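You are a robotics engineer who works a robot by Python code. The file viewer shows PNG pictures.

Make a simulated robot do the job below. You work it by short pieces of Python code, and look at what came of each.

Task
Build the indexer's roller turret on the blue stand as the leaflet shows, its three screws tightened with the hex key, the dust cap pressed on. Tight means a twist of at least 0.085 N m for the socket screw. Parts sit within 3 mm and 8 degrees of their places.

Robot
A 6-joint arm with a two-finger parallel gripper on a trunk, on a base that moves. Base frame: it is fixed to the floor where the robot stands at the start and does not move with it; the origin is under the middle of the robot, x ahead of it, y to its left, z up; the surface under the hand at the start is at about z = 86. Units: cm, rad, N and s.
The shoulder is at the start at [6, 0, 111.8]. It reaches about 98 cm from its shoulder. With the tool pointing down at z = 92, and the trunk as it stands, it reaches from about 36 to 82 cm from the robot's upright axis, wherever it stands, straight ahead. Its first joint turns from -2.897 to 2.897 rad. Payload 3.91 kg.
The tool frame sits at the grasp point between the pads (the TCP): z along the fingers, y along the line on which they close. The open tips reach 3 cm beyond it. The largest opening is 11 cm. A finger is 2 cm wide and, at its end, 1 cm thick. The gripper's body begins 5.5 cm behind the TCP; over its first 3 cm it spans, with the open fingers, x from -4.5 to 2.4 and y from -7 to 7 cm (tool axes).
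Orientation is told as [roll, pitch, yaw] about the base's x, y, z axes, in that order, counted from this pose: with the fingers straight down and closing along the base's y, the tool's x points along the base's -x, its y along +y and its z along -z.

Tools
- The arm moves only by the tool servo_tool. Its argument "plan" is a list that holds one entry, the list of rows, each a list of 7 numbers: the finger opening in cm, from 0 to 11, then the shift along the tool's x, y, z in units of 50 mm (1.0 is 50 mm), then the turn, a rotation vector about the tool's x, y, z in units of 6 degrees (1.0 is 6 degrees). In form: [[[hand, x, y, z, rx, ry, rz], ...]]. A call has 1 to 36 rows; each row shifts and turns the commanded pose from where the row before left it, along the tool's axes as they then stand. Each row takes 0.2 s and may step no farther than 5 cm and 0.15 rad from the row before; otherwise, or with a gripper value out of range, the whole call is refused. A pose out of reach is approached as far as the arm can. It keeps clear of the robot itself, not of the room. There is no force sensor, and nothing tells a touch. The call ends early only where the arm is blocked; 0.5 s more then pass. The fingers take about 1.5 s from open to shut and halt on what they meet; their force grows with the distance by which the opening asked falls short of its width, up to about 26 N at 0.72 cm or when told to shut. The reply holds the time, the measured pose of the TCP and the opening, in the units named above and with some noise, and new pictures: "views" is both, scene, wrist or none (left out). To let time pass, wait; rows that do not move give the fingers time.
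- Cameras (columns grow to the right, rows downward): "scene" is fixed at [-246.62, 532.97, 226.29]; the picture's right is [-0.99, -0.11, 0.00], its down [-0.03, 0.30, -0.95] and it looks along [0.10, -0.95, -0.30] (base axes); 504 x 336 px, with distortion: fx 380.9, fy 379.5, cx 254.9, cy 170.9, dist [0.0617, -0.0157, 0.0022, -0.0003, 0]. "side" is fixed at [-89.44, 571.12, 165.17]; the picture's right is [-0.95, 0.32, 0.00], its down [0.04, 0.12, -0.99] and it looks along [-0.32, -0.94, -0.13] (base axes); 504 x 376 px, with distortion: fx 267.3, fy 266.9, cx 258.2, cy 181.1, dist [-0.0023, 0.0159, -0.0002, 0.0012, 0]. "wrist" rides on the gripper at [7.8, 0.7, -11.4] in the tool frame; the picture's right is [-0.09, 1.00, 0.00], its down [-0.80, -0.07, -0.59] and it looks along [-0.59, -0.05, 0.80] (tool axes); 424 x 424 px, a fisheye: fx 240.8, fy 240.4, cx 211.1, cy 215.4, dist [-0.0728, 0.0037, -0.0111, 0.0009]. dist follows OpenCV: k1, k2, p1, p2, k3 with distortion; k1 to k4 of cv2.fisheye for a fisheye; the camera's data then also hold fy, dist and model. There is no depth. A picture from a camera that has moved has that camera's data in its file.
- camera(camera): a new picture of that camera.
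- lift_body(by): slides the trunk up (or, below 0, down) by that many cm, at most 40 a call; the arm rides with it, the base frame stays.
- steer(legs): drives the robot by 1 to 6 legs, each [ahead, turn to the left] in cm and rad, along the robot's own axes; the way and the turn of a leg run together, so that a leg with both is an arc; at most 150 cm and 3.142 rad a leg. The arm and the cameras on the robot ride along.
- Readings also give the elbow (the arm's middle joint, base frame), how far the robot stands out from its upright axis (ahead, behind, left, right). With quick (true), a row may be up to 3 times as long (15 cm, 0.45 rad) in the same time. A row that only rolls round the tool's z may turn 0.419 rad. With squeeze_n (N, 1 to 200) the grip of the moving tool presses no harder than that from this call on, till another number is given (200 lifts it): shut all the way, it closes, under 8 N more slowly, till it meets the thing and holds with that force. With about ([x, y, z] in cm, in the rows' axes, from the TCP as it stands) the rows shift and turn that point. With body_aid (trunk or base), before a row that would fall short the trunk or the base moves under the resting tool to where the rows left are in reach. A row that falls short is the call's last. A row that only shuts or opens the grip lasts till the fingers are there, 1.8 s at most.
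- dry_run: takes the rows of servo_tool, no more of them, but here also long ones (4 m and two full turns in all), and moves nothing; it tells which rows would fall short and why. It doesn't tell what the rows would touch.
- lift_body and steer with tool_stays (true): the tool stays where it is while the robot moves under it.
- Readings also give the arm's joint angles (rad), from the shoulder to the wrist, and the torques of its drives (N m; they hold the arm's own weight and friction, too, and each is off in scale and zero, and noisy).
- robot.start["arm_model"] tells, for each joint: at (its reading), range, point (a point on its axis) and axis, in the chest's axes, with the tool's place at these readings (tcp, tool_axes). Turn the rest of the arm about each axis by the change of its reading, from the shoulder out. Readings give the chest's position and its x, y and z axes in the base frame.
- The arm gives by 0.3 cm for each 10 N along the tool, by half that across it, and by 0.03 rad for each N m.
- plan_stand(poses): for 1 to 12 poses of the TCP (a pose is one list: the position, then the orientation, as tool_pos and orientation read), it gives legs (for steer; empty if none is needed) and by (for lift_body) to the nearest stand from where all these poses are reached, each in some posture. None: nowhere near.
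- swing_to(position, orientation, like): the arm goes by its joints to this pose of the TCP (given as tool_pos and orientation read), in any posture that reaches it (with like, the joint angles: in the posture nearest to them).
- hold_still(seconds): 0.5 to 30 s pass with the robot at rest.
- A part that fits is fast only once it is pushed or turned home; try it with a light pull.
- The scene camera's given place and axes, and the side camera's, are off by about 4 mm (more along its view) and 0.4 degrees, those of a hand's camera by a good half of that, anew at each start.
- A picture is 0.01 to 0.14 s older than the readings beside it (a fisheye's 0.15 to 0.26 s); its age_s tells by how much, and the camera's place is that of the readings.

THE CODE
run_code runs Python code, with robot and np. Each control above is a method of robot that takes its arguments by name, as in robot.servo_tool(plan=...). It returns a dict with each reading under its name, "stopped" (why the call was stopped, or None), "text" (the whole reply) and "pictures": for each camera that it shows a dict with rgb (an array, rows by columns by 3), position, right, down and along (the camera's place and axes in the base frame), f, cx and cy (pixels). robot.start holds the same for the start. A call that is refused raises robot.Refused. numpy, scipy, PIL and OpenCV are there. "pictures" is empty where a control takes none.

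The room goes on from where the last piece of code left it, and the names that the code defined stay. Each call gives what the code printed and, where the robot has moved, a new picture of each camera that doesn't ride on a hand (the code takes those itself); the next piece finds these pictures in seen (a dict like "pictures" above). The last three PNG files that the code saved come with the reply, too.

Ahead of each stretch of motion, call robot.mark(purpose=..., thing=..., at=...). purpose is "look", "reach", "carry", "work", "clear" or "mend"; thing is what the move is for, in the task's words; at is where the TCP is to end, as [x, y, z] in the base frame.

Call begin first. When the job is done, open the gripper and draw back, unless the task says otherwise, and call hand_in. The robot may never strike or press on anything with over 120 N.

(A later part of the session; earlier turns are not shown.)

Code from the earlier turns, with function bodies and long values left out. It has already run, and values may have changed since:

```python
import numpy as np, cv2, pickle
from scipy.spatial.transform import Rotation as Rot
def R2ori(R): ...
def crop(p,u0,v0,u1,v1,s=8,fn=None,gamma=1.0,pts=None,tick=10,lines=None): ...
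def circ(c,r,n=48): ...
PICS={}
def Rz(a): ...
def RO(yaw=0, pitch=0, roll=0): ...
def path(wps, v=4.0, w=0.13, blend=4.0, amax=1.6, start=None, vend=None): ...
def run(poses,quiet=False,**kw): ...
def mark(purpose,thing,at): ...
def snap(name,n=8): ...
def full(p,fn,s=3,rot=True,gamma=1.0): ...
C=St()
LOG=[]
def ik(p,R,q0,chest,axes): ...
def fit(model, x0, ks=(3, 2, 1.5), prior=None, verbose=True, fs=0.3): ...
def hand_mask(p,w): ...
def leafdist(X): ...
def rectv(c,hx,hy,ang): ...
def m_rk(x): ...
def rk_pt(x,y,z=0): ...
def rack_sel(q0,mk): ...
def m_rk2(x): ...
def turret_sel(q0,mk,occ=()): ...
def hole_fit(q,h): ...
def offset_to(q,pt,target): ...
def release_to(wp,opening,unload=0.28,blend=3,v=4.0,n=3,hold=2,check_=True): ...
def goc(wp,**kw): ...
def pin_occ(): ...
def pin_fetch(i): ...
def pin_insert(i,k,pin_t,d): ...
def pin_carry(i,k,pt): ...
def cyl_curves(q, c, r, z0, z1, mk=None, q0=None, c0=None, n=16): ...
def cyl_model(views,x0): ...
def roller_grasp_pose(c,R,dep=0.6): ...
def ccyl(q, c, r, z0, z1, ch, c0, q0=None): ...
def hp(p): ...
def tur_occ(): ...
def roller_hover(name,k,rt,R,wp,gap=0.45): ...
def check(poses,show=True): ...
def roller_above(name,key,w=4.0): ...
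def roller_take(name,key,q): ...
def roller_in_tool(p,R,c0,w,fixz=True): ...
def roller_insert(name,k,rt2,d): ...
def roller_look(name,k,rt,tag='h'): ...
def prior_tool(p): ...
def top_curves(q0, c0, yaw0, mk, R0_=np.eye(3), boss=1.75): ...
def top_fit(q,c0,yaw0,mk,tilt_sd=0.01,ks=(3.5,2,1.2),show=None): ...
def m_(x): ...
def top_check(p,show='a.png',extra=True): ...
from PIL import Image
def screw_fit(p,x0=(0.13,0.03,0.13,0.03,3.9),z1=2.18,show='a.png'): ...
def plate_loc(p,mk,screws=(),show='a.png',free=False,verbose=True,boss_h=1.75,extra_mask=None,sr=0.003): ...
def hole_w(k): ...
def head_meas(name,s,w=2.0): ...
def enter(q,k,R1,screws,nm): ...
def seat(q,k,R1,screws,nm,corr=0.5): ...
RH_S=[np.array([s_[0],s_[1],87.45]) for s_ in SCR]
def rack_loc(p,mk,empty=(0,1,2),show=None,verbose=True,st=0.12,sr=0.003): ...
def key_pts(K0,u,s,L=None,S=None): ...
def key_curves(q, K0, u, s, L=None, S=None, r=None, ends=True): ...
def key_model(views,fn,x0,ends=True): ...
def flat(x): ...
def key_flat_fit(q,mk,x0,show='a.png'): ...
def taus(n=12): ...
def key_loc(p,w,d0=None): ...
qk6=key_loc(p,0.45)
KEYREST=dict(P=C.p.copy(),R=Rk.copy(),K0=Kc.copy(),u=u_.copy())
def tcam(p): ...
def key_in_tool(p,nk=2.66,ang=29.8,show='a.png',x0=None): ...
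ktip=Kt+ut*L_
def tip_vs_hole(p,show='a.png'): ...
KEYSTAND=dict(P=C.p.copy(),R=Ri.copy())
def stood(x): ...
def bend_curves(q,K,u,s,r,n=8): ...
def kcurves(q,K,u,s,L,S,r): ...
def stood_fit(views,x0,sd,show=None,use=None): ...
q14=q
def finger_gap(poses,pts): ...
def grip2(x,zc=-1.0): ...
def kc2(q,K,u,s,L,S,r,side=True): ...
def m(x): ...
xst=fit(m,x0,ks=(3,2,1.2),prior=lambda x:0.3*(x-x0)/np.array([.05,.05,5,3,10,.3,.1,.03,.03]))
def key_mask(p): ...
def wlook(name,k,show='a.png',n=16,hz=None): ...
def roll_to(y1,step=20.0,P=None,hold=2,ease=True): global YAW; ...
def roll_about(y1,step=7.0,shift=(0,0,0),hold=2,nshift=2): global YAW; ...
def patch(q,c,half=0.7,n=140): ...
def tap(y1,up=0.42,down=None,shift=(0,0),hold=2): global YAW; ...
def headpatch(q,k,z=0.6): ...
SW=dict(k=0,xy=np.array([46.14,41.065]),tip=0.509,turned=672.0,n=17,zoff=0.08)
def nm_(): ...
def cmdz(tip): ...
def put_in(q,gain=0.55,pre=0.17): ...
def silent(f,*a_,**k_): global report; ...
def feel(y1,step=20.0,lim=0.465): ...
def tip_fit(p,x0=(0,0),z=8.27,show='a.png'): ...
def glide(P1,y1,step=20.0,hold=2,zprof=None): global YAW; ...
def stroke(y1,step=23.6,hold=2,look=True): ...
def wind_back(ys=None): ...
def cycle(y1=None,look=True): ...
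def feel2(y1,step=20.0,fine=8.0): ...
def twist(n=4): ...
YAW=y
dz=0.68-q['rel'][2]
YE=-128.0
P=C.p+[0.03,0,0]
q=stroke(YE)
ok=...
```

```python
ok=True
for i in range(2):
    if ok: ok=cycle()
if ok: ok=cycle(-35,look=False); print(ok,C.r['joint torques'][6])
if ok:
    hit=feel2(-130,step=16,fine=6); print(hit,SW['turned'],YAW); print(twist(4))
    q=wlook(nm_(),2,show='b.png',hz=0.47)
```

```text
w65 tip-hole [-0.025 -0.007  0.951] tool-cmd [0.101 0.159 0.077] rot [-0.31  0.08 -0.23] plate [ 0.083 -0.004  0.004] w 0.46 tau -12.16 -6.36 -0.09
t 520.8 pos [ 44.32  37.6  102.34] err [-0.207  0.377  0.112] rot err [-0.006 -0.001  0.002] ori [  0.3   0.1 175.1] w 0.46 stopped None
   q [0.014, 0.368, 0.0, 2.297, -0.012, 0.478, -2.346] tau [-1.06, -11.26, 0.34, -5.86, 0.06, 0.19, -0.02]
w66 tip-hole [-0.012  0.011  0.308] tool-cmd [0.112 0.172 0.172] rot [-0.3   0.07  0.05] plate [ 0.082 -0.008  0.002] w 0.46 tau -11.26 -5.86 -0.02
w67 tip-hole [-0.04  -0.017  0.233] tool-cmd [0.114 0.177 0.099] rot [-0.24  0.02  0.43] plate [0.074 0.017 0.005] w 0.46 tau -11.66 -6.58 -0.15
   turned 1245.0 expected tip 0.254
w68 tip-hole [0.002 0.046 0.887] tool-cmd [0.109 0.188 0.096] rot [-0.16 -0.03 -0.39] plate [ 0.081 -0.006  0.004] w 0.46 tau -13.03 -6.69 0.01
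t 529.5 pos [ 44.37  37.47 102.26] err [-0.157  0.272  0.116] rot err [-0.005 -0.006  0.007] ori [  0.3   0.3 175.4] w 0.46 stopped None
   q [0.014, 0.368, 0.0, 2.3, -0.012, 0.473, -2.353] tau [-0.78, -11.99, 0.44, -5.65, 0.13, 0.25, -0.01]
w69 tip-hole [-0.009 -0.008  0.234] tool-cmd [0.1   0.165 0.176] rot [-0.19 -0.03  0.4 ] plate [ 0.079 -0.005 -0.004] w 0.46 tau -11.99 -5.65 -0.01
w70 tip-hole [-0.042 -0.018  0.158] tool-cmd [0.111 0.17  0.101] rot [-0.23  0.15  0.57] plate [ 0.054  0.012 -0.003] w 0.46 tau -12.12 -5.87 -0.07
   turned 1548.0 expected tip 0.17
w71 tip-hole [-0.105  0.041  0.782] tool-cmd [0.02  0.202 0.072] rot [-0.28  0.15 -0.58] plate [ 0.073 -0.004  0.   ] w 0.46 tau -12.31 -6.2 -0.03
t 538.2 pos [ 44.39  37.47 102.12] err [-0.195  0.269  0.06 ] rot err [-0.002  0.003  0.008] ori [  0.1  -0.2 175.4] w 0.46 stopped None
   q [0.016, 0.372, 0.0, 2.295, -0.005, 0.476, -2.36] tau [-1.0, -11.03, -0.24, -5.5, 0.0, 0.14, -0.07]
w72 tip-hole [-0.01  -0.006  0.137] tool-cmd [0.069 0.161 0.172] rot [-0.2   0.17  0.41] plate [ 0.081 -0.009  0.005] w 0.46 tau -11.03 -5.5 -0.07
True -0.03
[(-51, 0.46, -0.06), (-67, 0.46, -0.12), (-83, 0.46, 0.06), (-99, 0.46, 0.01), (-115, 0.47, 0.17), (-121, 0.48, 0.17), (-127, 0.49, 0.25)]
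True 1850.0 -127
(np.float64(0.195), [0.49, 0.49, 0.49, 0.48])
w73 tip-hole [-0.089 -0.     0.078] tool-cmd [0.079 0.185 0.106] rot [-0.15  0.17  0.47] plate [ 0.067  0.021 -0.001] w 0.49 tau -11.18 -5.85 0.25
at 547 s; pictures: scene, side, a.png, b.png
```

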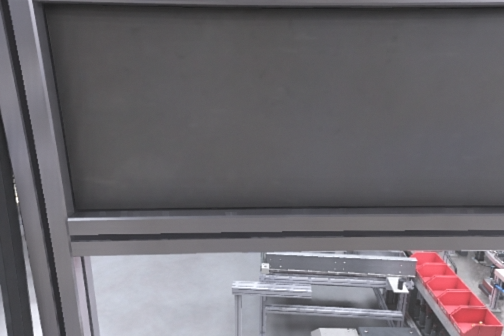

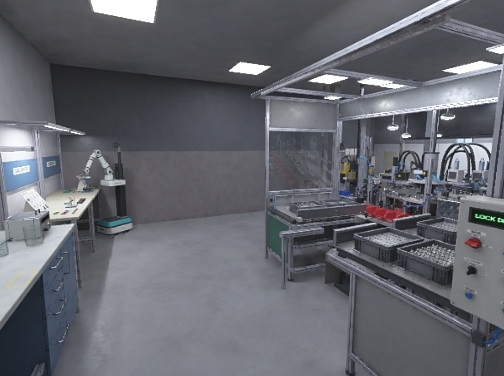

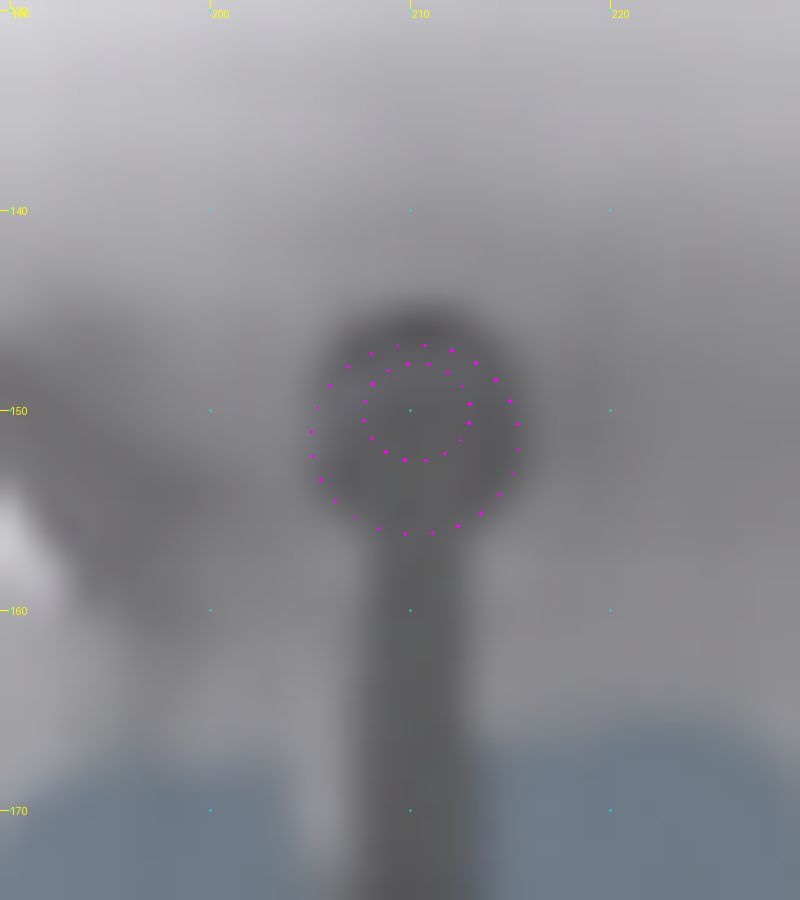

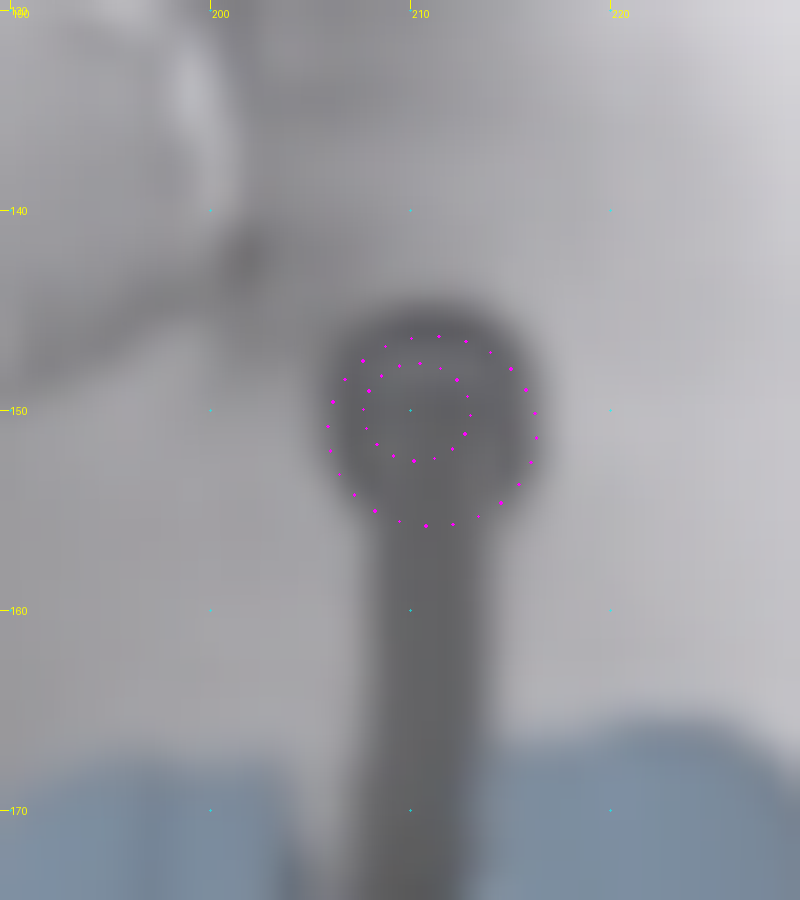

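```python
KT=np.array([-0.046,-0.015,8.26])
Rv=RO(2.2,0); tgt=RH_S[0]+[0,0,0.6]-Rv@KT-np.array([0.06,0.09,0.02])
mark('carry','hex key',tgt-[0,0,1.35])
P=C.p.copy(); y=YAW+6; R_=RO(y,0); YAW=y
pre=[(P+[0,0,0.12],R_,0),(P+[0,0,0.15],R_,0),(P+[0,0,0.6],R_,0)]
wp=[(P+[0,0,2.6],R_,0),((56,40.5,104.3),RO(-70,0),0),((69,40.0,100.0),RO(-12,0),0),(tgt+[-0.3,0,1.0],RO(1,0),0),(tgt,Rv,0)]
ps=path(wp,v=3.4,w=0.145,blend=1.6,amax=1.1,start=pre[-1]); w=check(ps); print(len(ps))
print(np.array([p_[0]+p_[1]@KT for p_ in ps]).round(1))
assert min(w[k] for k in ['fore','wrist','body','cam','fing','wall'])>0.8
r=run(pre+ps+[ps[-1]]*3)
p=snap('kb1',24); q=rack_loc(p,key_mask(p),empty=(1,2),show=None); tw=q['tp']+q['tR']@KT; print(q['tp']-C.p,'tip-hole',tw-RH_S[0])
crop(q,195,135,225,170,28,'a.png',gamma=0.6,pts=np.r_[circ(RH_S[0],0.28)[::2],circ(tw,0.23)[::3]])
```

```text
{'fore': 9.84, 'wrist': 8.29, 'body': 4.55, 'cam': 10.59, 'fing': 11.51, 'wall': 15.05, 'limit': 0.2, 'reach': -0.0, 'table': 7.23, 'dq': 0.16, 'q5min': 0.51} [0.28 0.92 0.   1.4  0.   0.82 0.39]
19
[[44.5 37.2 95.2]
 [44.8 37.3 96.4]
 [46.3 37.8 96.3]
 [48.1 38.3 96.3]
 [50.  38.8 96.2]
 [51.8 39.3 96.2]
 [53.6 39.8 96.1]
 [55.4 40.3 96.1]
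 [57.2 40.4 95.7]
 [59.  40.3 95.1]
 [60.8 40.3 94.5]
 [62.6 40.2 93.9]
 [64.3 40.1 93.3]
 [66.1 40.1 92.7]
 [67.9 40.  92.1]
 [70.  39.8 91.1]
 [72.  39.6 89.7]
 [73.1 39.4 88.7]
 [73.3 39.4 88. ]]
t 552.1 pos [73.14 39.95 96.26] err [-0.105  0.507 -0.03 ] rot err [-0.005 -0.002  0.001] ori [-0.3 -0.1  2.2] w 0.46 stopped None
   q [0.279, 0.923, 0.0, 1.393, -0.003, 0.826, 0.398] tau [-1.19, -21.5, 1.17, -8.76, 0.04, 0.18, 0.0]
fit [-0.115 -0.021 -0.107  0.001 -0.001  0.006] med|r| 0.199 n 154 sd [0.035 0.017 0.04  0.002 0.003 0.002]
[-0.041  0.216 -0.068] tip-hole [-0.077  0.114  0.512]
at 552 s; pictures: scene, side, a.png
```

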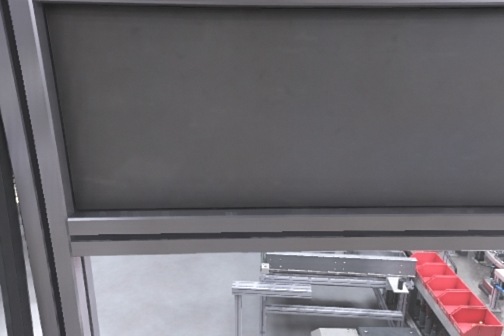

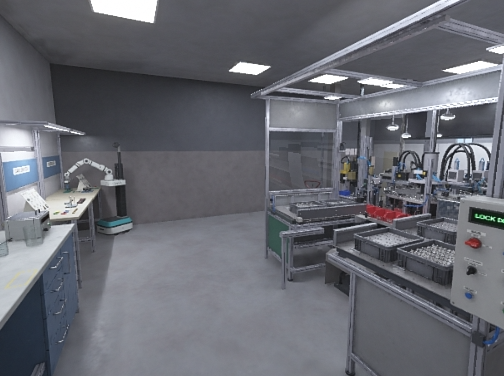

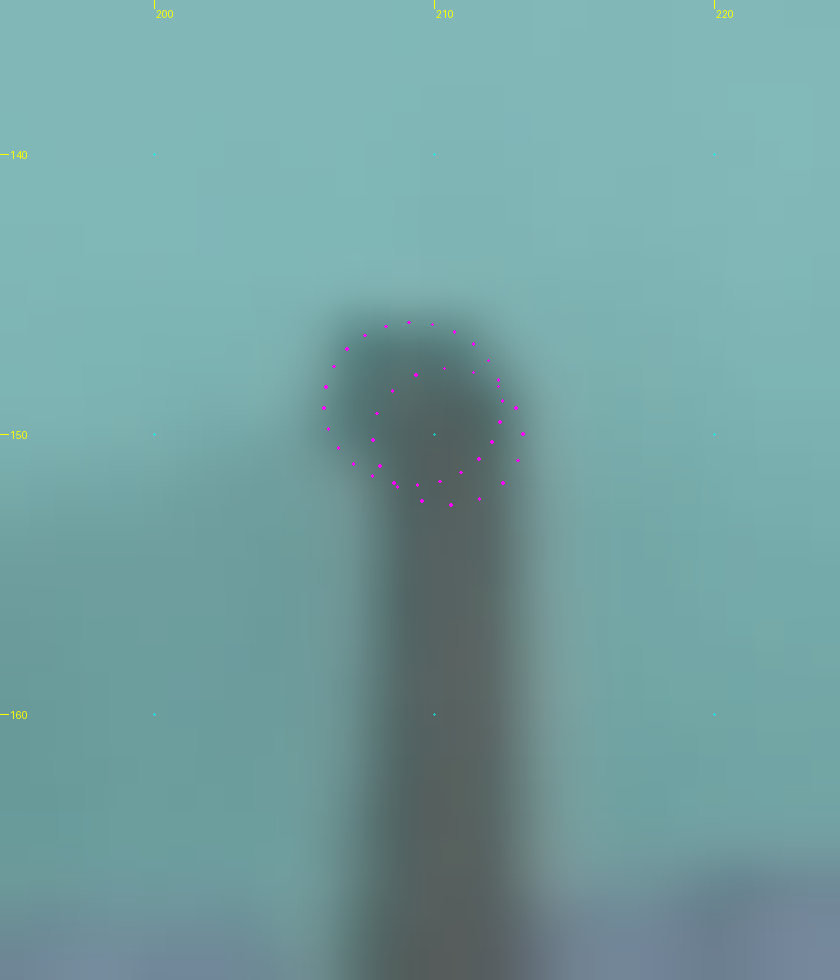

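```python
def kb_look(nm):
    p=snap(nm,16); q=rack_loc(p,key_mask(p),empty=(1,2),show=None,verbose=False); tw=q['tp']+q['tR']@KT; q['rel']=tw-RH_S[0]
    print('tool-cmd',(q['tp']-C.p).round(3),'tip-hole',q['rel'].round(3),C.r['joint torques'][1],C.r['joint torques'][3])
    crop(q,195,135,225,170,28,'a.png',gamma=0.6,pts=np.r_[circ(RH_S[0],0.28)[::2],circ(tw,0.23)[::3]]); return q
P=C.p+[0.04,-0.09,-0.36]
r=run([(C.p+(P-C.p)*f,Rv,0) for f in (0.5,0.9,1,1,1)]); q=kb_look('kb2')
```

```text
t 553.2 pos [73.16 39.64 96.07] err [-0.125  0.287  0.14 ] rot err [-0.005 -0.002 -0.   ] ori [-0.3 -0.1  2.2] w 0.46 stopped None
   q [0.281, 0.929, 0.0, 1.393, -0.003, 0.82, 0.394] tau [-0.74, -21.81, 0.52, -8.88, 0.01, 0.2, -0.03]
tool-cmd [-0.041  0.125 -0.002] tip-hole [-0.04  -0.067  0.218] -21.81 -8.88
at 553 s; pictures: scene, side, a.png
```

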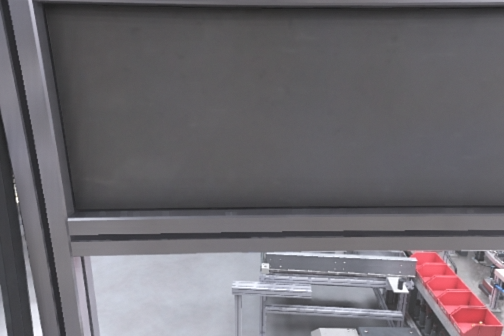

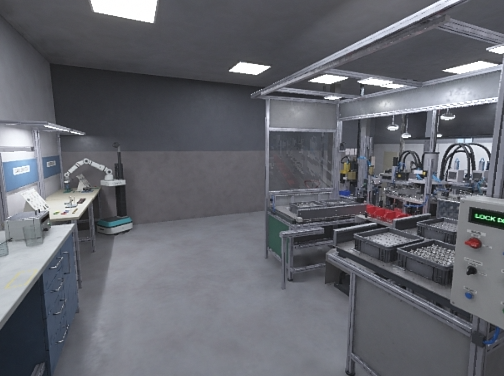

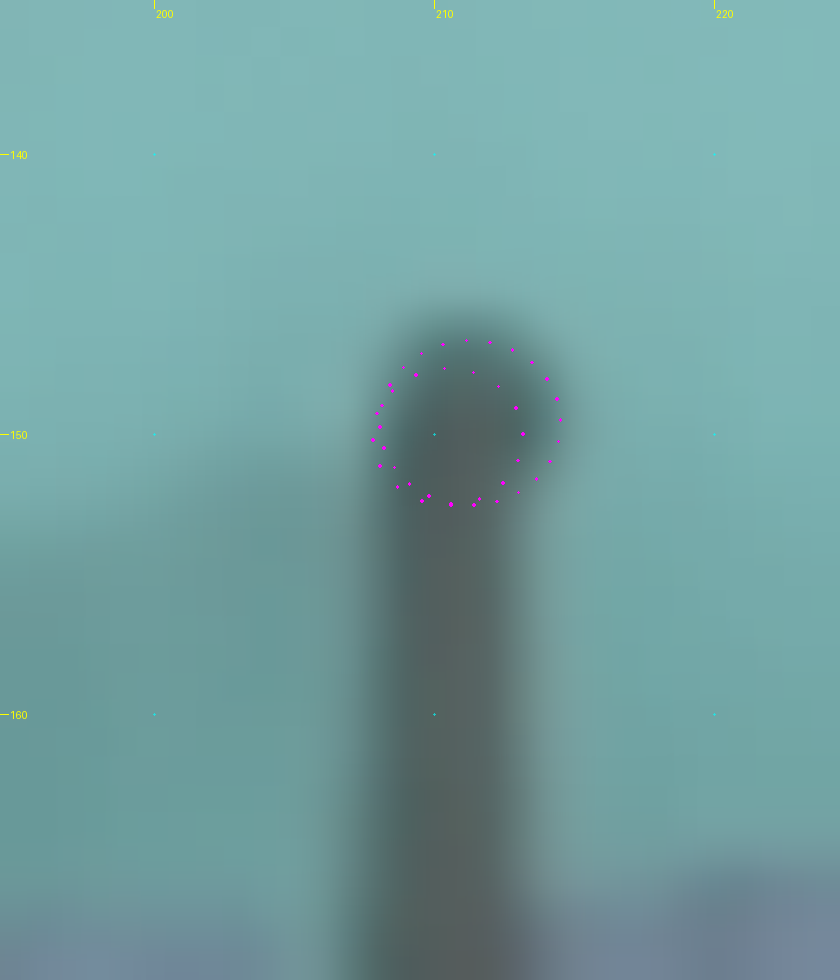

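```python
P=C.p+[0.01,0.045,0]
r=run([(P+[0,0,z],Rv,0) for z in (-0.05,-0.2,-0.34,-0.42,-0.42,-0.42)]); q=kb_look('kb3')
```

```text
t 554.5 pos [73.14 39.73 95.52] err [-0.155  0.332  0.01 ] rot err [-0.005 -0.002 -0.   ] ori [-0.3 -0.1  2.2] w 0.46 stopped None
   q [0.281, 0.935, 0.0, 1.393, -0.003, 0.813, 0.396] tau [-1.05, -21.51, 0.49, -8.46, 0.02, 0.19, 0.02]
tool-cmd [-0.079  0.133 -0.051] tip-hole [-0.063 -0.015 -0.251] -21.51 -8.46
at 555 s; pictures: scene, side, a.png
```

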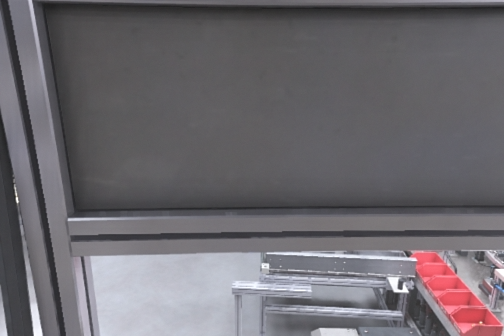

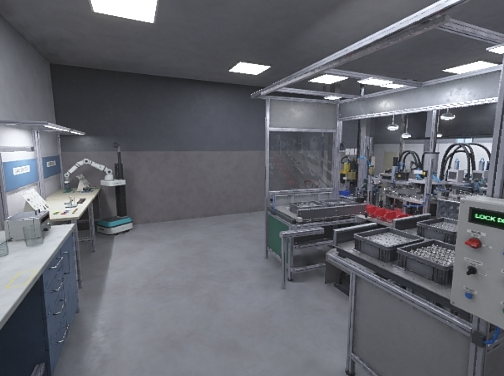

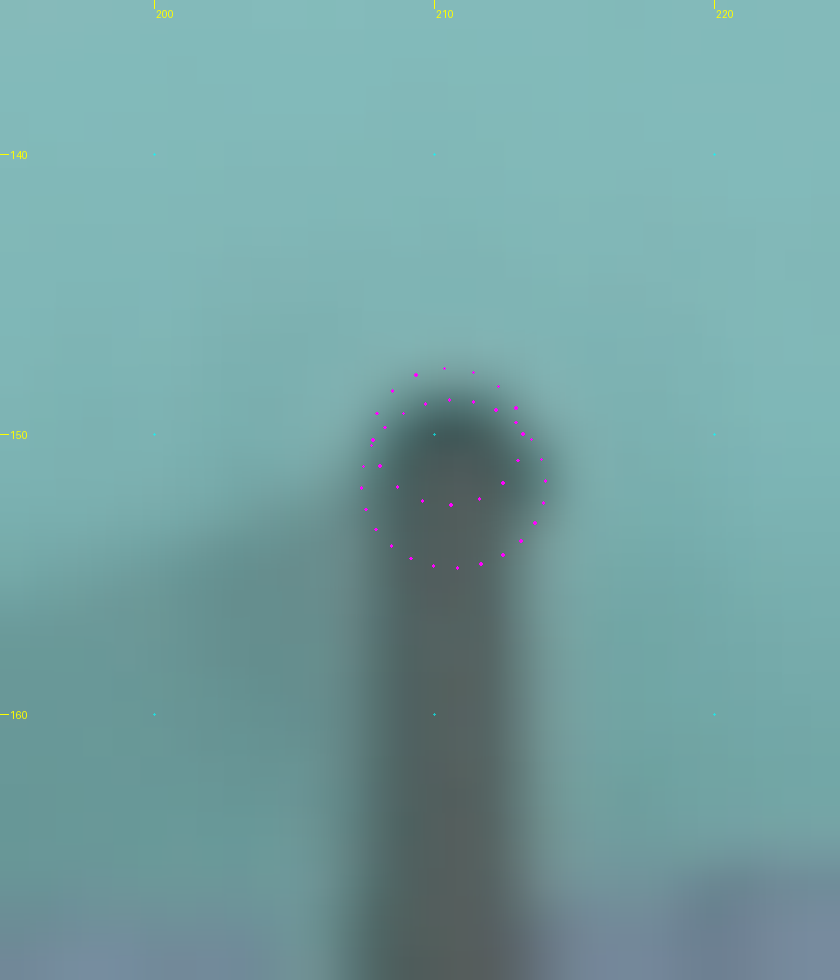

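```python
P=C.p+[0.02,0.0,0]
ps=[(P+[0,0,z],Rv,0) for z in (-0.22,-0.42,-0.54,-0.56)]
r=run(ps+[(ps[-1][0],Rv,g) for g in (0.8,1.1,1.4,1.4,1.4,1.4)])
p=snap('kb4',24); mk=hand_mask(p,1.4); qb4=rack_loc(p,mk,empty=(1,2),show=None); print(qb4['tp']-C.p,qb4['tp']+qb4['tR']@KT-RH_S[0])
crop(qb4,170,125,250,250,9,'a.png',gamma=0.6,pts=key_pts(*stood(xst)[:3]))
```

```text
t 556.6 pos [73.13 39.75 94.86] err [-0.185  0.352 -0.09 ] rot err [-0.005 -0.002 -0.   ] ori [-0.3 -0.1  2.2] w 1.46 stopped None
   q [0.279, 0.946, 0.0, 1.391, -0.005, 0.805, 0.396] tau [-0.49, -20.69, 0.97, -9.03, 0.03, 0.21, -0.03]
fit [-0.161 -0.03  -0.126 -0.001 -0.001  0.005] med|r| 0.155 n 151 sd [0.027 0.014 0.038 0.002 0.003 0.001]
[-0.099  0.2   -0.117] [-0.064  0.04  -0.877]
at 557 s; pictures: scene, side, a.png
```

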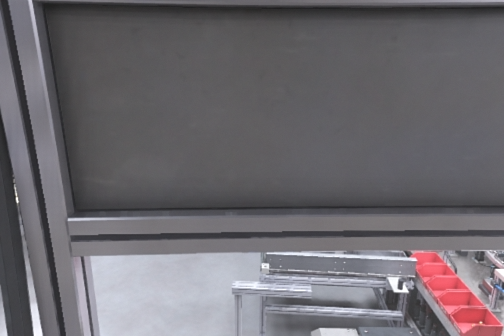

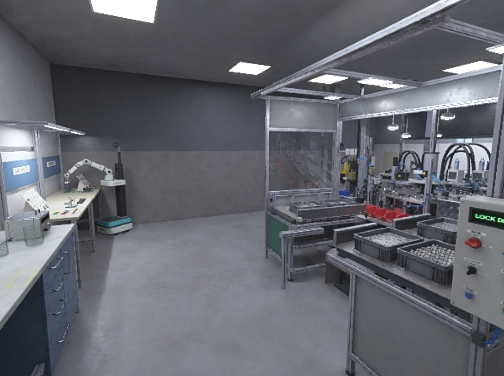

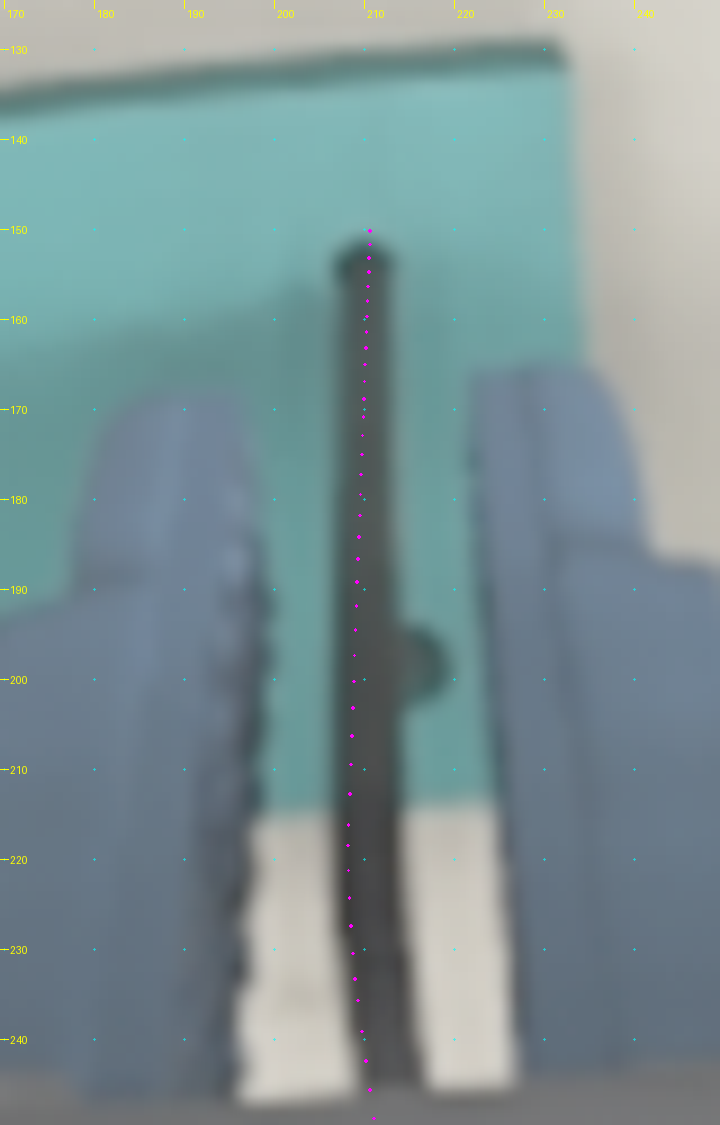

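```python
def m(x):
    xx=xst[:8].copy(); xx[1]=x[0]; xx[3]=x[1]; xx[4]=x[2]; K,u,s,L,S,_=stood(xx); cv=key_curves(qb4,K,u,s,L,1.9,x[3],ends=False)
    return [(qb4,cv[0][0][3:],cv[0][1][3:],dict(thr=4)),(qb4,cv[1][0][3:],cv[1][1][3:],dict(thr=4))]+[(qb4,A[:3],B[:3],dict(thr=4)) for A,B in cv[2:4]]
xb=fit(m,np.array([39.54,0,2.2,0.235]),ks=(3,2,1.2),prior=lambda x:np.array([0.3*(x[2]-2.2)/3]))
x2=xst[:8].copy(); x2[1]=xb[0]; x2[3]=xb[1]; x2[4]=xb[2]
def side_grip(x,deeper=0.08):
    K,u,s,*_=stood(x); up=-u
    Rl=np.column_stack([s,np.cross(up,s),up])@Rz(np.radians(2.0)).T
    c0=np.array([73.32,39.54,87.45]); c1=np.array([x[0],x[1],87.45])
    return c1+Rl@(q14['tp']+[0,-deeper,0.06]-c0),Rl@q14['tR']
Pt,Rt_=side_grip(x2); print(Pt,q14['tp'],np.degrees(R2ori(Rt_)))
off14=q14['tp']-KEYSTAND['P']; dR14=q14['tR']@KEYSTAND['R'].T; print(off14)
Pc=Pt-off14; Rc=dR14.T@Rt_
Ph=C.p+[0.45,0,5.3]
wp=[(Ph,RO(2,-2),2.6),(Ph+[0,3.6,0.5],RO(-32,19),2.6),(Pc+[0.1,3.0,1.3],Rc,2.6),(Pc+[0,1.7,0],Rc,2.2)]
ps=path(wp,v=3,w=0.125,blend=1.6,amax=1.0); check(ps+[(Pc,Rc,2.0)]); kp_=key_pts(*stood(x2)[:3]); print(len(ps),[round(float(finger_gap([p_],kp_)),1) for p_ in ps])
```

```text
fit [39.515  0.31   3.009  0.235] med|r| 0.067 n 52 sd [0.009 0.118 0.661 0.004]
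[73.732 42.335 93.81 ] [73.245 42.407 93.777] [-10.01  -60.172 -78.07 ]
[0.199 0.018 0.066]
{'fore': 9.51, 'wrist': 12.26, 'body': 10.52, 'cam': 10.51, 'fing': 17.61, 'wall': 10.94, 'limit': 0.03, 'reach': -0.12, 'table': 4.03, 'dq': 0.38, 'q5min': 0.75} [ 0.03  1.5   0.    0.53 -0.78  1.84  2.24]
20 [1.0, 1.0, 1.4, 1.6, 1.6, 1.7, 1.9, 2.1, 2.2, 1.9, 1.7, 1.5, 1.5, 1.5, 1.6, 1.9, 2.2, 2.6, 1.8, 1.5]
at 557 s; pictures: none, as the robot has not moved
```

```python
def trace(ps):
    q_=LOG[-1]['q'].copy()
    for P,R,g in ps:
        q_,e,m_=ik(np.array(P,float),R,q_,LOG[-1]['chest'],LOG[-1]['axes']); print(np.round(P,1),q_.round(2),round(e,3),round(m_,2))
trace(ps[8:]+[(Pc,Rc,2)])
```

```text
[ 73.8  43.1 100.5] [ 0.14  0.86  0.    1.43 -0.48  0.78  1.5 ] 0.0 1.13
[73.7 43.3 99.9] [ 0.11  0.9   0.    1.39 -0.57  0.87  1.66] 0.0 1.14
[73.7 43.6 99.3] [ 0.08  0.95  0.    1.33 -0.62  0.97  1.78] 0.0 1.03
[73.7 43.8 98.7] [ 0.06  1.    0.    1.25 -0.66  1.08  1.89] 0.0 0.92
[73.7 44.1 98.1] [ 0.04  1.07  0.    1.17 -0.69  1.2   1.98] 0.0 0.8
[73.7 44.3 97.5] [ 0.02  1.14  0.    1.06 -0.71  1.33  2.05] 0.0 0.68
[73.7 44.6 96.9] [ 0.01  1.22  0.    0.94 -0.72  1.46  2.11] 0.0 0.55
[73.7 44.8 96.3] [ 0.01  1.31  0.    0.79 -0.73  1.6   2.15] 0.0 0.4
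[73.6 45.1 95.7] [ 0.    1.43  0.    0.58 -0.75  1.77  2.17] 0.0 0.24
[73.6 45.2 95.1] [ 0.    1.64  0.    0.2  -0.81  1.98  2.09] 0.12 0.03
[73.6 44.5 94.2] [ 0.01  1.65  0.    0.2  -0.81  1.98  2.11] 0.086 0.03
[73.5 44.  93.7] [ 0.01  1.63  0.    0.26 -0.8   1.95  2.14] 0.0 0.05
[73.5 42.3 93.7] [ 0.03  1.5   0.    0.53 -0.78  1.84  2.24] 0.0 0.17
at 557 s; pictures: none, as the robot has not moved
```

```python
G=np.array([-0.85,0,2.65])
def at_grip(dp,dpitch):
    R=Rc@Rot.from_rotvec([0,np.radians(dpitch),0]).as_matrix(); return Pc+Rc@G+np.array(dp)-R@G,R
for sg in (1,-1): print(sg,(at_grip([0,0,0],10*sg)[1])[:,2].round(2))
sg=1 if at_grip([0,0,0],10)[1][2,2]<Rc[2,2] else -1
A1=at_grip([0.1,2.2,1.6],sg*14); A2=at_grip([0,0.8,0.1],sg*2)
wp=[(Ph,RO(2,-2),2.6),(Ph+[0,3.3,0.3],RO(-38,21),2.6),(A1[0],A1[1],2.6),(A2[0],A2[1],2.4)]
ps=path(wp,v=3,w=0.125,blend=1.6,amax=1.0); check(ps+[(Pc,Rc,2.0)]); print(len(ps),[round(float(finger_gap([p_],kp_)),1) for p_ in ps]); trace(ps[-6:])
```

```text
1 [-0.01 -0.77 -0.64]
-1 [ 0.02 -0.94 -0.34]
{'fore': 9.52, 'wrist': 12.26, 'body': 10.42, 'cam': 10.51, 'fing': 17.56, 'wall': 10.94, 'limit': 0.17, 'reach': -0.0, 'table': 4.03, 'dq': 0.2, 'q5min': 0.77} [ 0.03  1.5   0.    0.53 -0.78  1.84  2.24]
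20 [1.0, 1.0, 1.4, 1.6, 1.6, 1.6, 1.7, 1.9, 2.1, 2.0, 1.7, 1.4, 1.2, 1.2, 1.3, 1.6, 1.7, 1.3, 1.1, 1.0]
[73.7 43.9 97.2] [ 0.05  1.17  0.    0.97 -0.6   1.41  2.14] 0.0 0.6
[73.7 44.1 96.6] [ 0.05  1.26  0.    0.84 -0.6   1.54  2.2 ] 0.0 0.47
[73.7 44.2 95.9] [ 0.05  1.35  0.    0.67 -0.6   1.68  2.25] 0.0 0.32
[73.6 43.7 94.9] [ 0.04  1.43  0.    0.59 -0.68  1.77  2.25] 0.0 0.24
[73.6 43.3 94.2] [ 0.03  1.48  0.    0.53 -0.73  1.82  2.23] 0.0 0.19
[73.5 43.1 93.9] [ 0.03  1.5   0.    0.51 -0.75  1.84  2.23] 0.0 0.17
at 557 s; pictures: none, as the robot has not moved
```

```python
mark('reach','hex key',Pc)
r=goc(wp,v=3,w=0.125,blend=1.6,amax=1.0,hold=3)
p=snap('kb5',24); mk=hand_mask(p,2.4); qb5=rack_loc(p,mk,empty=(),show=None); print(qb5['tp']-C.p)
def m(x):
    st=stood(x); out=[]; cv=kc2(qb5,*st[:5],x[7])
    out+=[(qb5,cv[i][0],cv[i][1],dict(thr=4)) for i in (0,1)]+[(qb5,cv[i][0][:5],cv[i][1][:5],dict(thr=4)) for i in (5,6)]
    return out
x3=fit(m,x2,ks=(4,2.5,1.2),prior=lambda x:0.3*(x-x2)/np.array([.05,.005,3,.05,.3,.05,.01,.02]))
crop(qb5,170,95,290,245,7,'a.png',gamma=0.6,pts=np.concatenate([c[0] for c in kcurves(qb5,*stood(x3))]))
```

```text
{'fore': 9.52, 'wrist': 12.26, 'body': 10.42, 'cam': 10.51, 'fing': 17.56, 'wall': 10.94, 'limit': 0.17, 'reach': -0.0, 'table': 4.77, 'dq': 0.2, 'q5min': 0.77} [ 0.03  1.5   0.    0.51 -0.75  1.84  2.23]
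t 561.3 pos [73.36 43.28 93.92] err [-0.182  0.185 -0.018] rot err [-0.001 -0.001  0.005] ori [ -9.1 -58.  -79. ] w 2.36 stopped None
   q [0.023, 1.506, 0.0, 0.499, -0.756, 1.843, 2.224] tau [-1.12, -25.32, 0.18, -9.51, -0.54, 0.78, -0.05]
fit [-0.182 -0.019 -0.049 -0.005  0.001  0.005] med|r| 0.15 n 206 sd [0.02  0.028 0.013 0.001 0.002 0.001]
[-0.156  0.136  0.032]
fit [73.315 39.515  4.735  0.309  3.008  8.477  3.321  0.256] med|r| 0.13 n 70 sd [0.008 0.005 0.101 0.05  0.3   0.026 0.01  0.004]
at 561 s; pictures: scene, side, a.png
```

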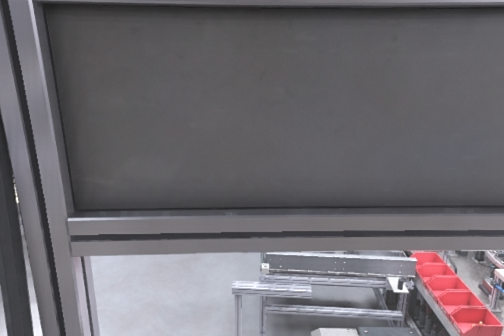

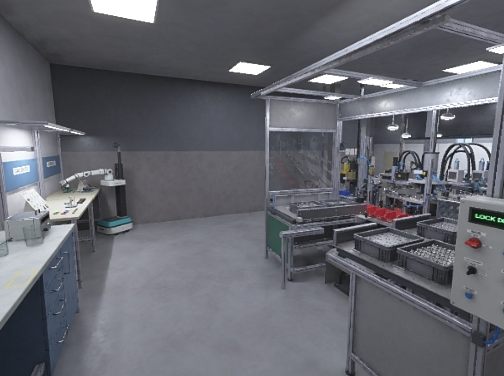

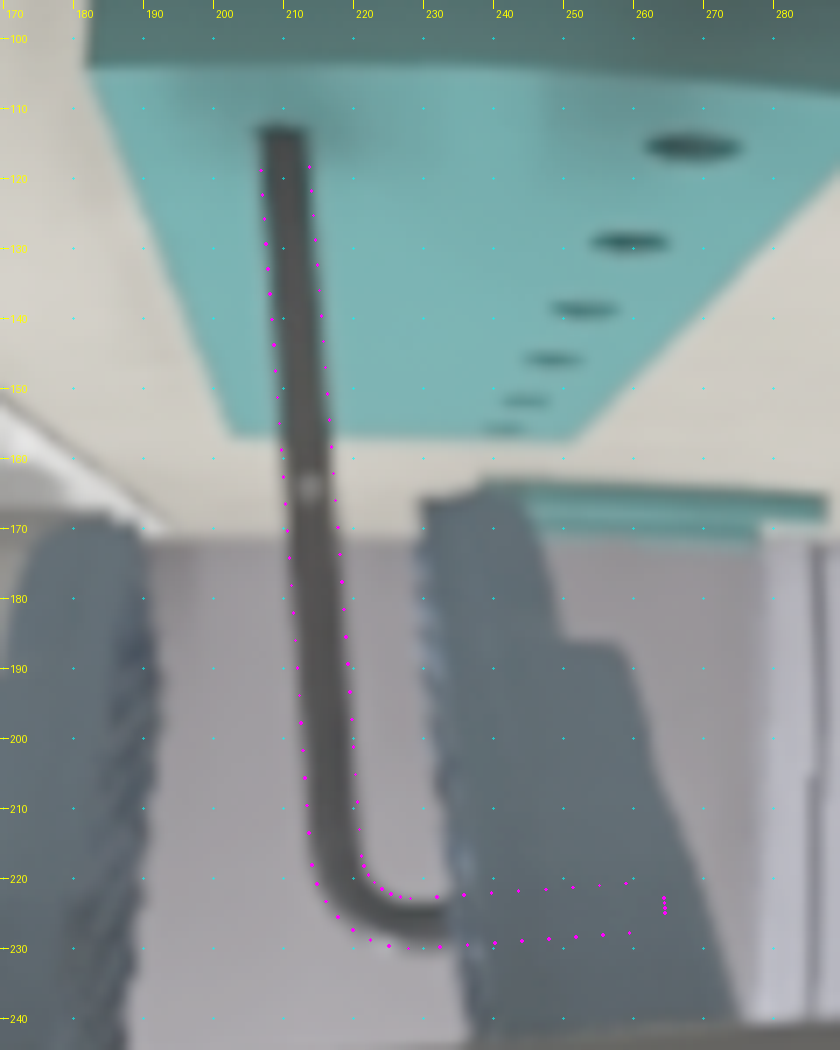

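```python
Pt,Rt_=side_grip(x3)
Pc=Pt-(qb5['tp']-C.p)*np.array([0.75,1,1]); Rc=(qb5['tR']@C.R.T).T@Rt_
r=run([(C.p+(Pc-C.p)*f,(Rot.from_matrix(C.R)*Rot.from_rotvec(f*Rot.from_matrix(C.R.T@Rc).as_rotvec())).as_matrix(),g) for f,g in ((0.3,2.0),(0.7,1.6),(0.95,1.3),(1,1.3),(1,1.3),(1,1.3))])
p=snap('kb6',24); qb6=rack_loc(p,hand_mask(p,1.3),empty=(),show=None); print(qb6['tp']-Pt,np.degrees(Rot.from_matrix(qb6['tR']@Rt_.T).as_rotvec()))
K,u,s,*_=stood(x3); g_=qb6['tR'].T@(K+2.6*u-qb6['tp']); ut_=qb6['tR'].T@u; print('key in tool',g_,ut_,qb6['tR'].T@s,'n.p',np.array([-0.497,0,0.868])@g_)
K_,u__,s__,*_=stood(np.r_[73.32,39.54,0,0,2,8.507,3.32,.25]); print('first grip n.p',np.array([-0.497,0,0.868])@(q14['tR'].T@(K_+2.6*u__-q14['tp'])))
crop(qb6,170,95,290,245,7,'a.png',gamma=0.6,pts=np.concatenate([c[0] for c in kcurves(qb6,*stood(x3))]))
```

```text
t 562.6 pos [73.66 42.47 93.74] err [-0.175  0.272 -0.038] rot err [ 0.003 -0.001  0.005] ori [ -9.5 -59.6 -78.7] w 1.35 stopped None
   q [0.031, 1.518, 0.0, 0.494, -0.784, 1.852, 2.22] tau [-0.88, -24.79, 0.52, -9.3, -0.54, 0.85, -0.03]
fit [-0.113  0.017 -0.062 -0.001  0.002  0.006] med|r| 0.143 n 204 sd [0.021 0.027 0.011 0.001 0.002 0.001]
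[ 0.017  0.069 -0.005] [0.362 0.035 0.044]
key in tool [-0.981 -0.057  2.729] [0.867 0.003 0.498] [-0.005  1.     0.003] n.p 2.8566410763084225
first grip n.p 2.8659157684198706
at 563 s; pictures: scene, side, a.png
```

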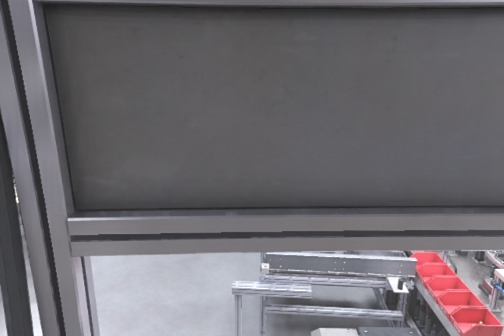

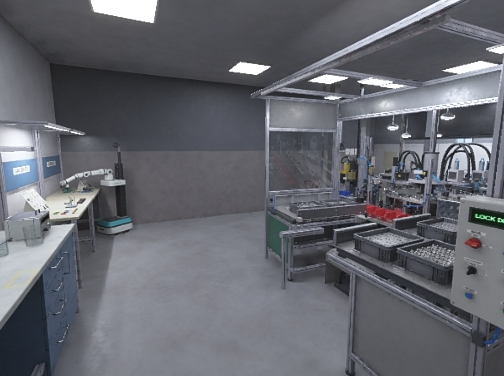

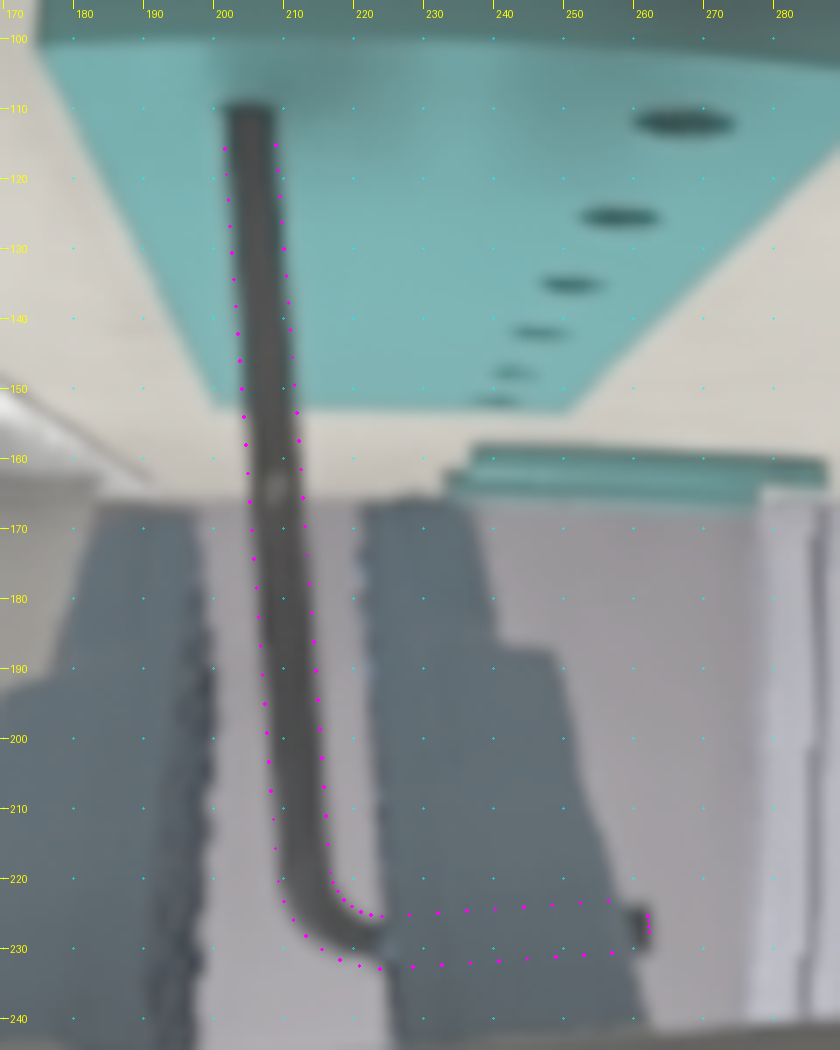

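```python
P=C.p+C.R@np.array([-0.497,0,0.868])*0.12
r=run([(P,Rc,1.0),(P,Rc,0.9)]+[(P,Rc,0)]*4)
assert 0.42<C.r['gripper_width']<0.56
p=snap('kb7',16); qb7=rack_loc(p,hand_mask(p,0.5),empty=(),show=None,verbose=False); g_=qb7['tR'].T@(K+2.6*u-qb7['tp']); nk2=np.array([-0.497,0,0.868])@g_; print(g_,nk2)
mark('carry','hex key',KEYREST['P'])
r=run([(P-u*z,Rc,0) for z in (0.25,0.65,1.15,1.6,1.8,1.8,1.8)])
p=snap('kb8',16)
a1=np.array(crop(tcam(PICS['k8']),190,92,275,240,7,None,gamma=0.6)); a2=np.array(crop(tcam(p),190,92,275,240,7,None,gamma=0.6))
Image.fromarray(np.hstack([a1,a2])).save('a.png')
```

```text
t 564.1 pos [73.61 42.51 93.78] err [-0.231  0.432  0.002] rot err [ 0.002 -0.002  0.007] ori [ -9.4 -59.8 -78.7] w 0.46 stopped None
   q [0.033, 1.51, 0.0, 0.511, -0.784, 1.845, 2.225] tau [-1.74, -23.56, 0.67, -9.61, -0.37, 0.78, -0.12]
[-0.868 -0.057  2.591] 2.6804707278504916
t 565.6 pos [73.83 42.52 95.55] err [-0.16   0.432 -0.022] rot err [ 0.001 -0.001  0.007] ori [ -9.5 -59.8 -78.6] w 0.46 stopped None
   q [0.035, 1.475, 0.0, 0.534, -0.785, 1.852, 2.215] tau [-0.96, -24.24, 0.47, -9.39, -0.65, 0.83, -0.06]
at 566 s; pictures: scene, side, a.png
```

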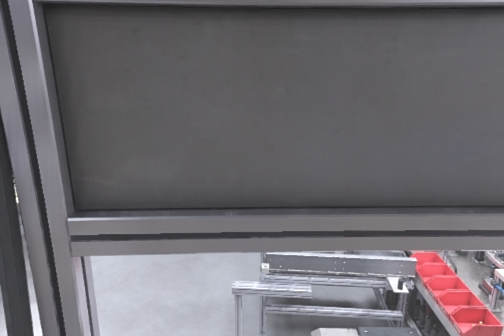

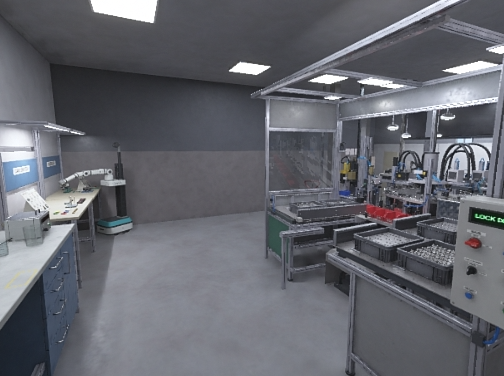

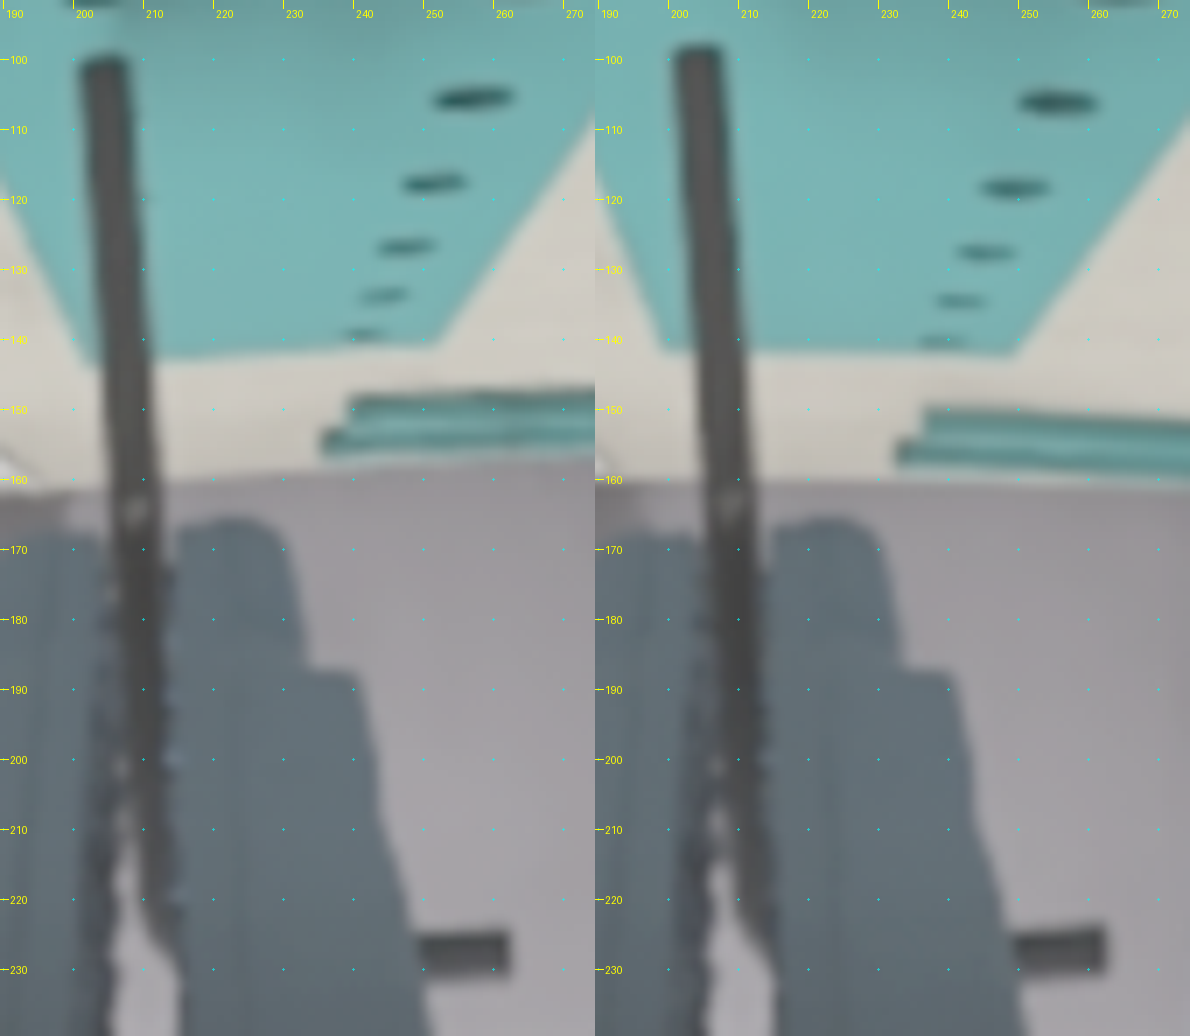

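```python
Pr=KEYREST['P'].copy(); Pr[2]=89.02; Rr=KEYREST['R']
wp=[(C.p+[0.9,-1.4,1.6],RO(-88.5,53),0),((80,29,98.5),RO(-93,10),0),(Pr+[-0.3,1.5,4.5],RO(-96,-26),0),(Pr+[0,0,0.8],Rr,0)]
ps=path(wp,v=3.0,w=0.12,blend=3,amax=1.0); print(np.array([np.r_[p_[0]+p_[1]@ktip] for p_ in ps]).round(1)[:,2])
ps+=[(Pr+[0,0,z],Rr,0) for z in (0.4,0.15,0.03,0,0,0)]
w=check(ps); assert min(w[k] for k in ['fore','wrist','body','cam','fing','wall'])>0.8 and w['reach']>-0.01
r=run(ps)
p=snap('kb9',16); qb9=rack_loc(p,hand_mask(p,0.5),show=None); print(qb9['tp']-C.p,'first',qk6['tp'],'now',qb9['tp']); full(p,'now.png')
```

```text
[88.8 89.4 89.8 90.  90.2 90.5 90.9 91.4 91.7 91.5 91.1 90.8 90.6 90.4 89.  87.7 87.2]
{'fore': 2.87, 'wrist': 14.38, 'body': 11.08, 'cam': 18.12, 'fing': 20.2, 'wall': 3.98, 'limit': 0.19, 'reach': -0.0, 'table': -0.16, 'dq': 0.16, 'q5min': 0.89} [0.85 1.23 0.   1.04 0.64 0.99 1.15]
t 570.3 pos [85.25 13.92 89.1 ] err [-0.147  0.239  0.08 ] rot err [-0.002  0.003  0.007] ori [ -0.2  29.9 -96. ] w 0.46 stopped None
   q [0.843, 1.234, 0.0, 1.031, 0.634, 0.995, 1.161] tau [-0.79, -23.8, 0.63, -9.38, 0.39, 0.43, -0.05]
fit [ 0.104  0.162 -0.01  -0.003  0.001  0.004] med|r| 0.228 n 140 sd [0.025 0.02  0.066 0.002 0.003 0.002]
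[0.158 0.32  0.074] first [85.626 13.904 89.078] now [85.556 14.001 89.094]
at 570 s; pictures: scene, side, now.png
```

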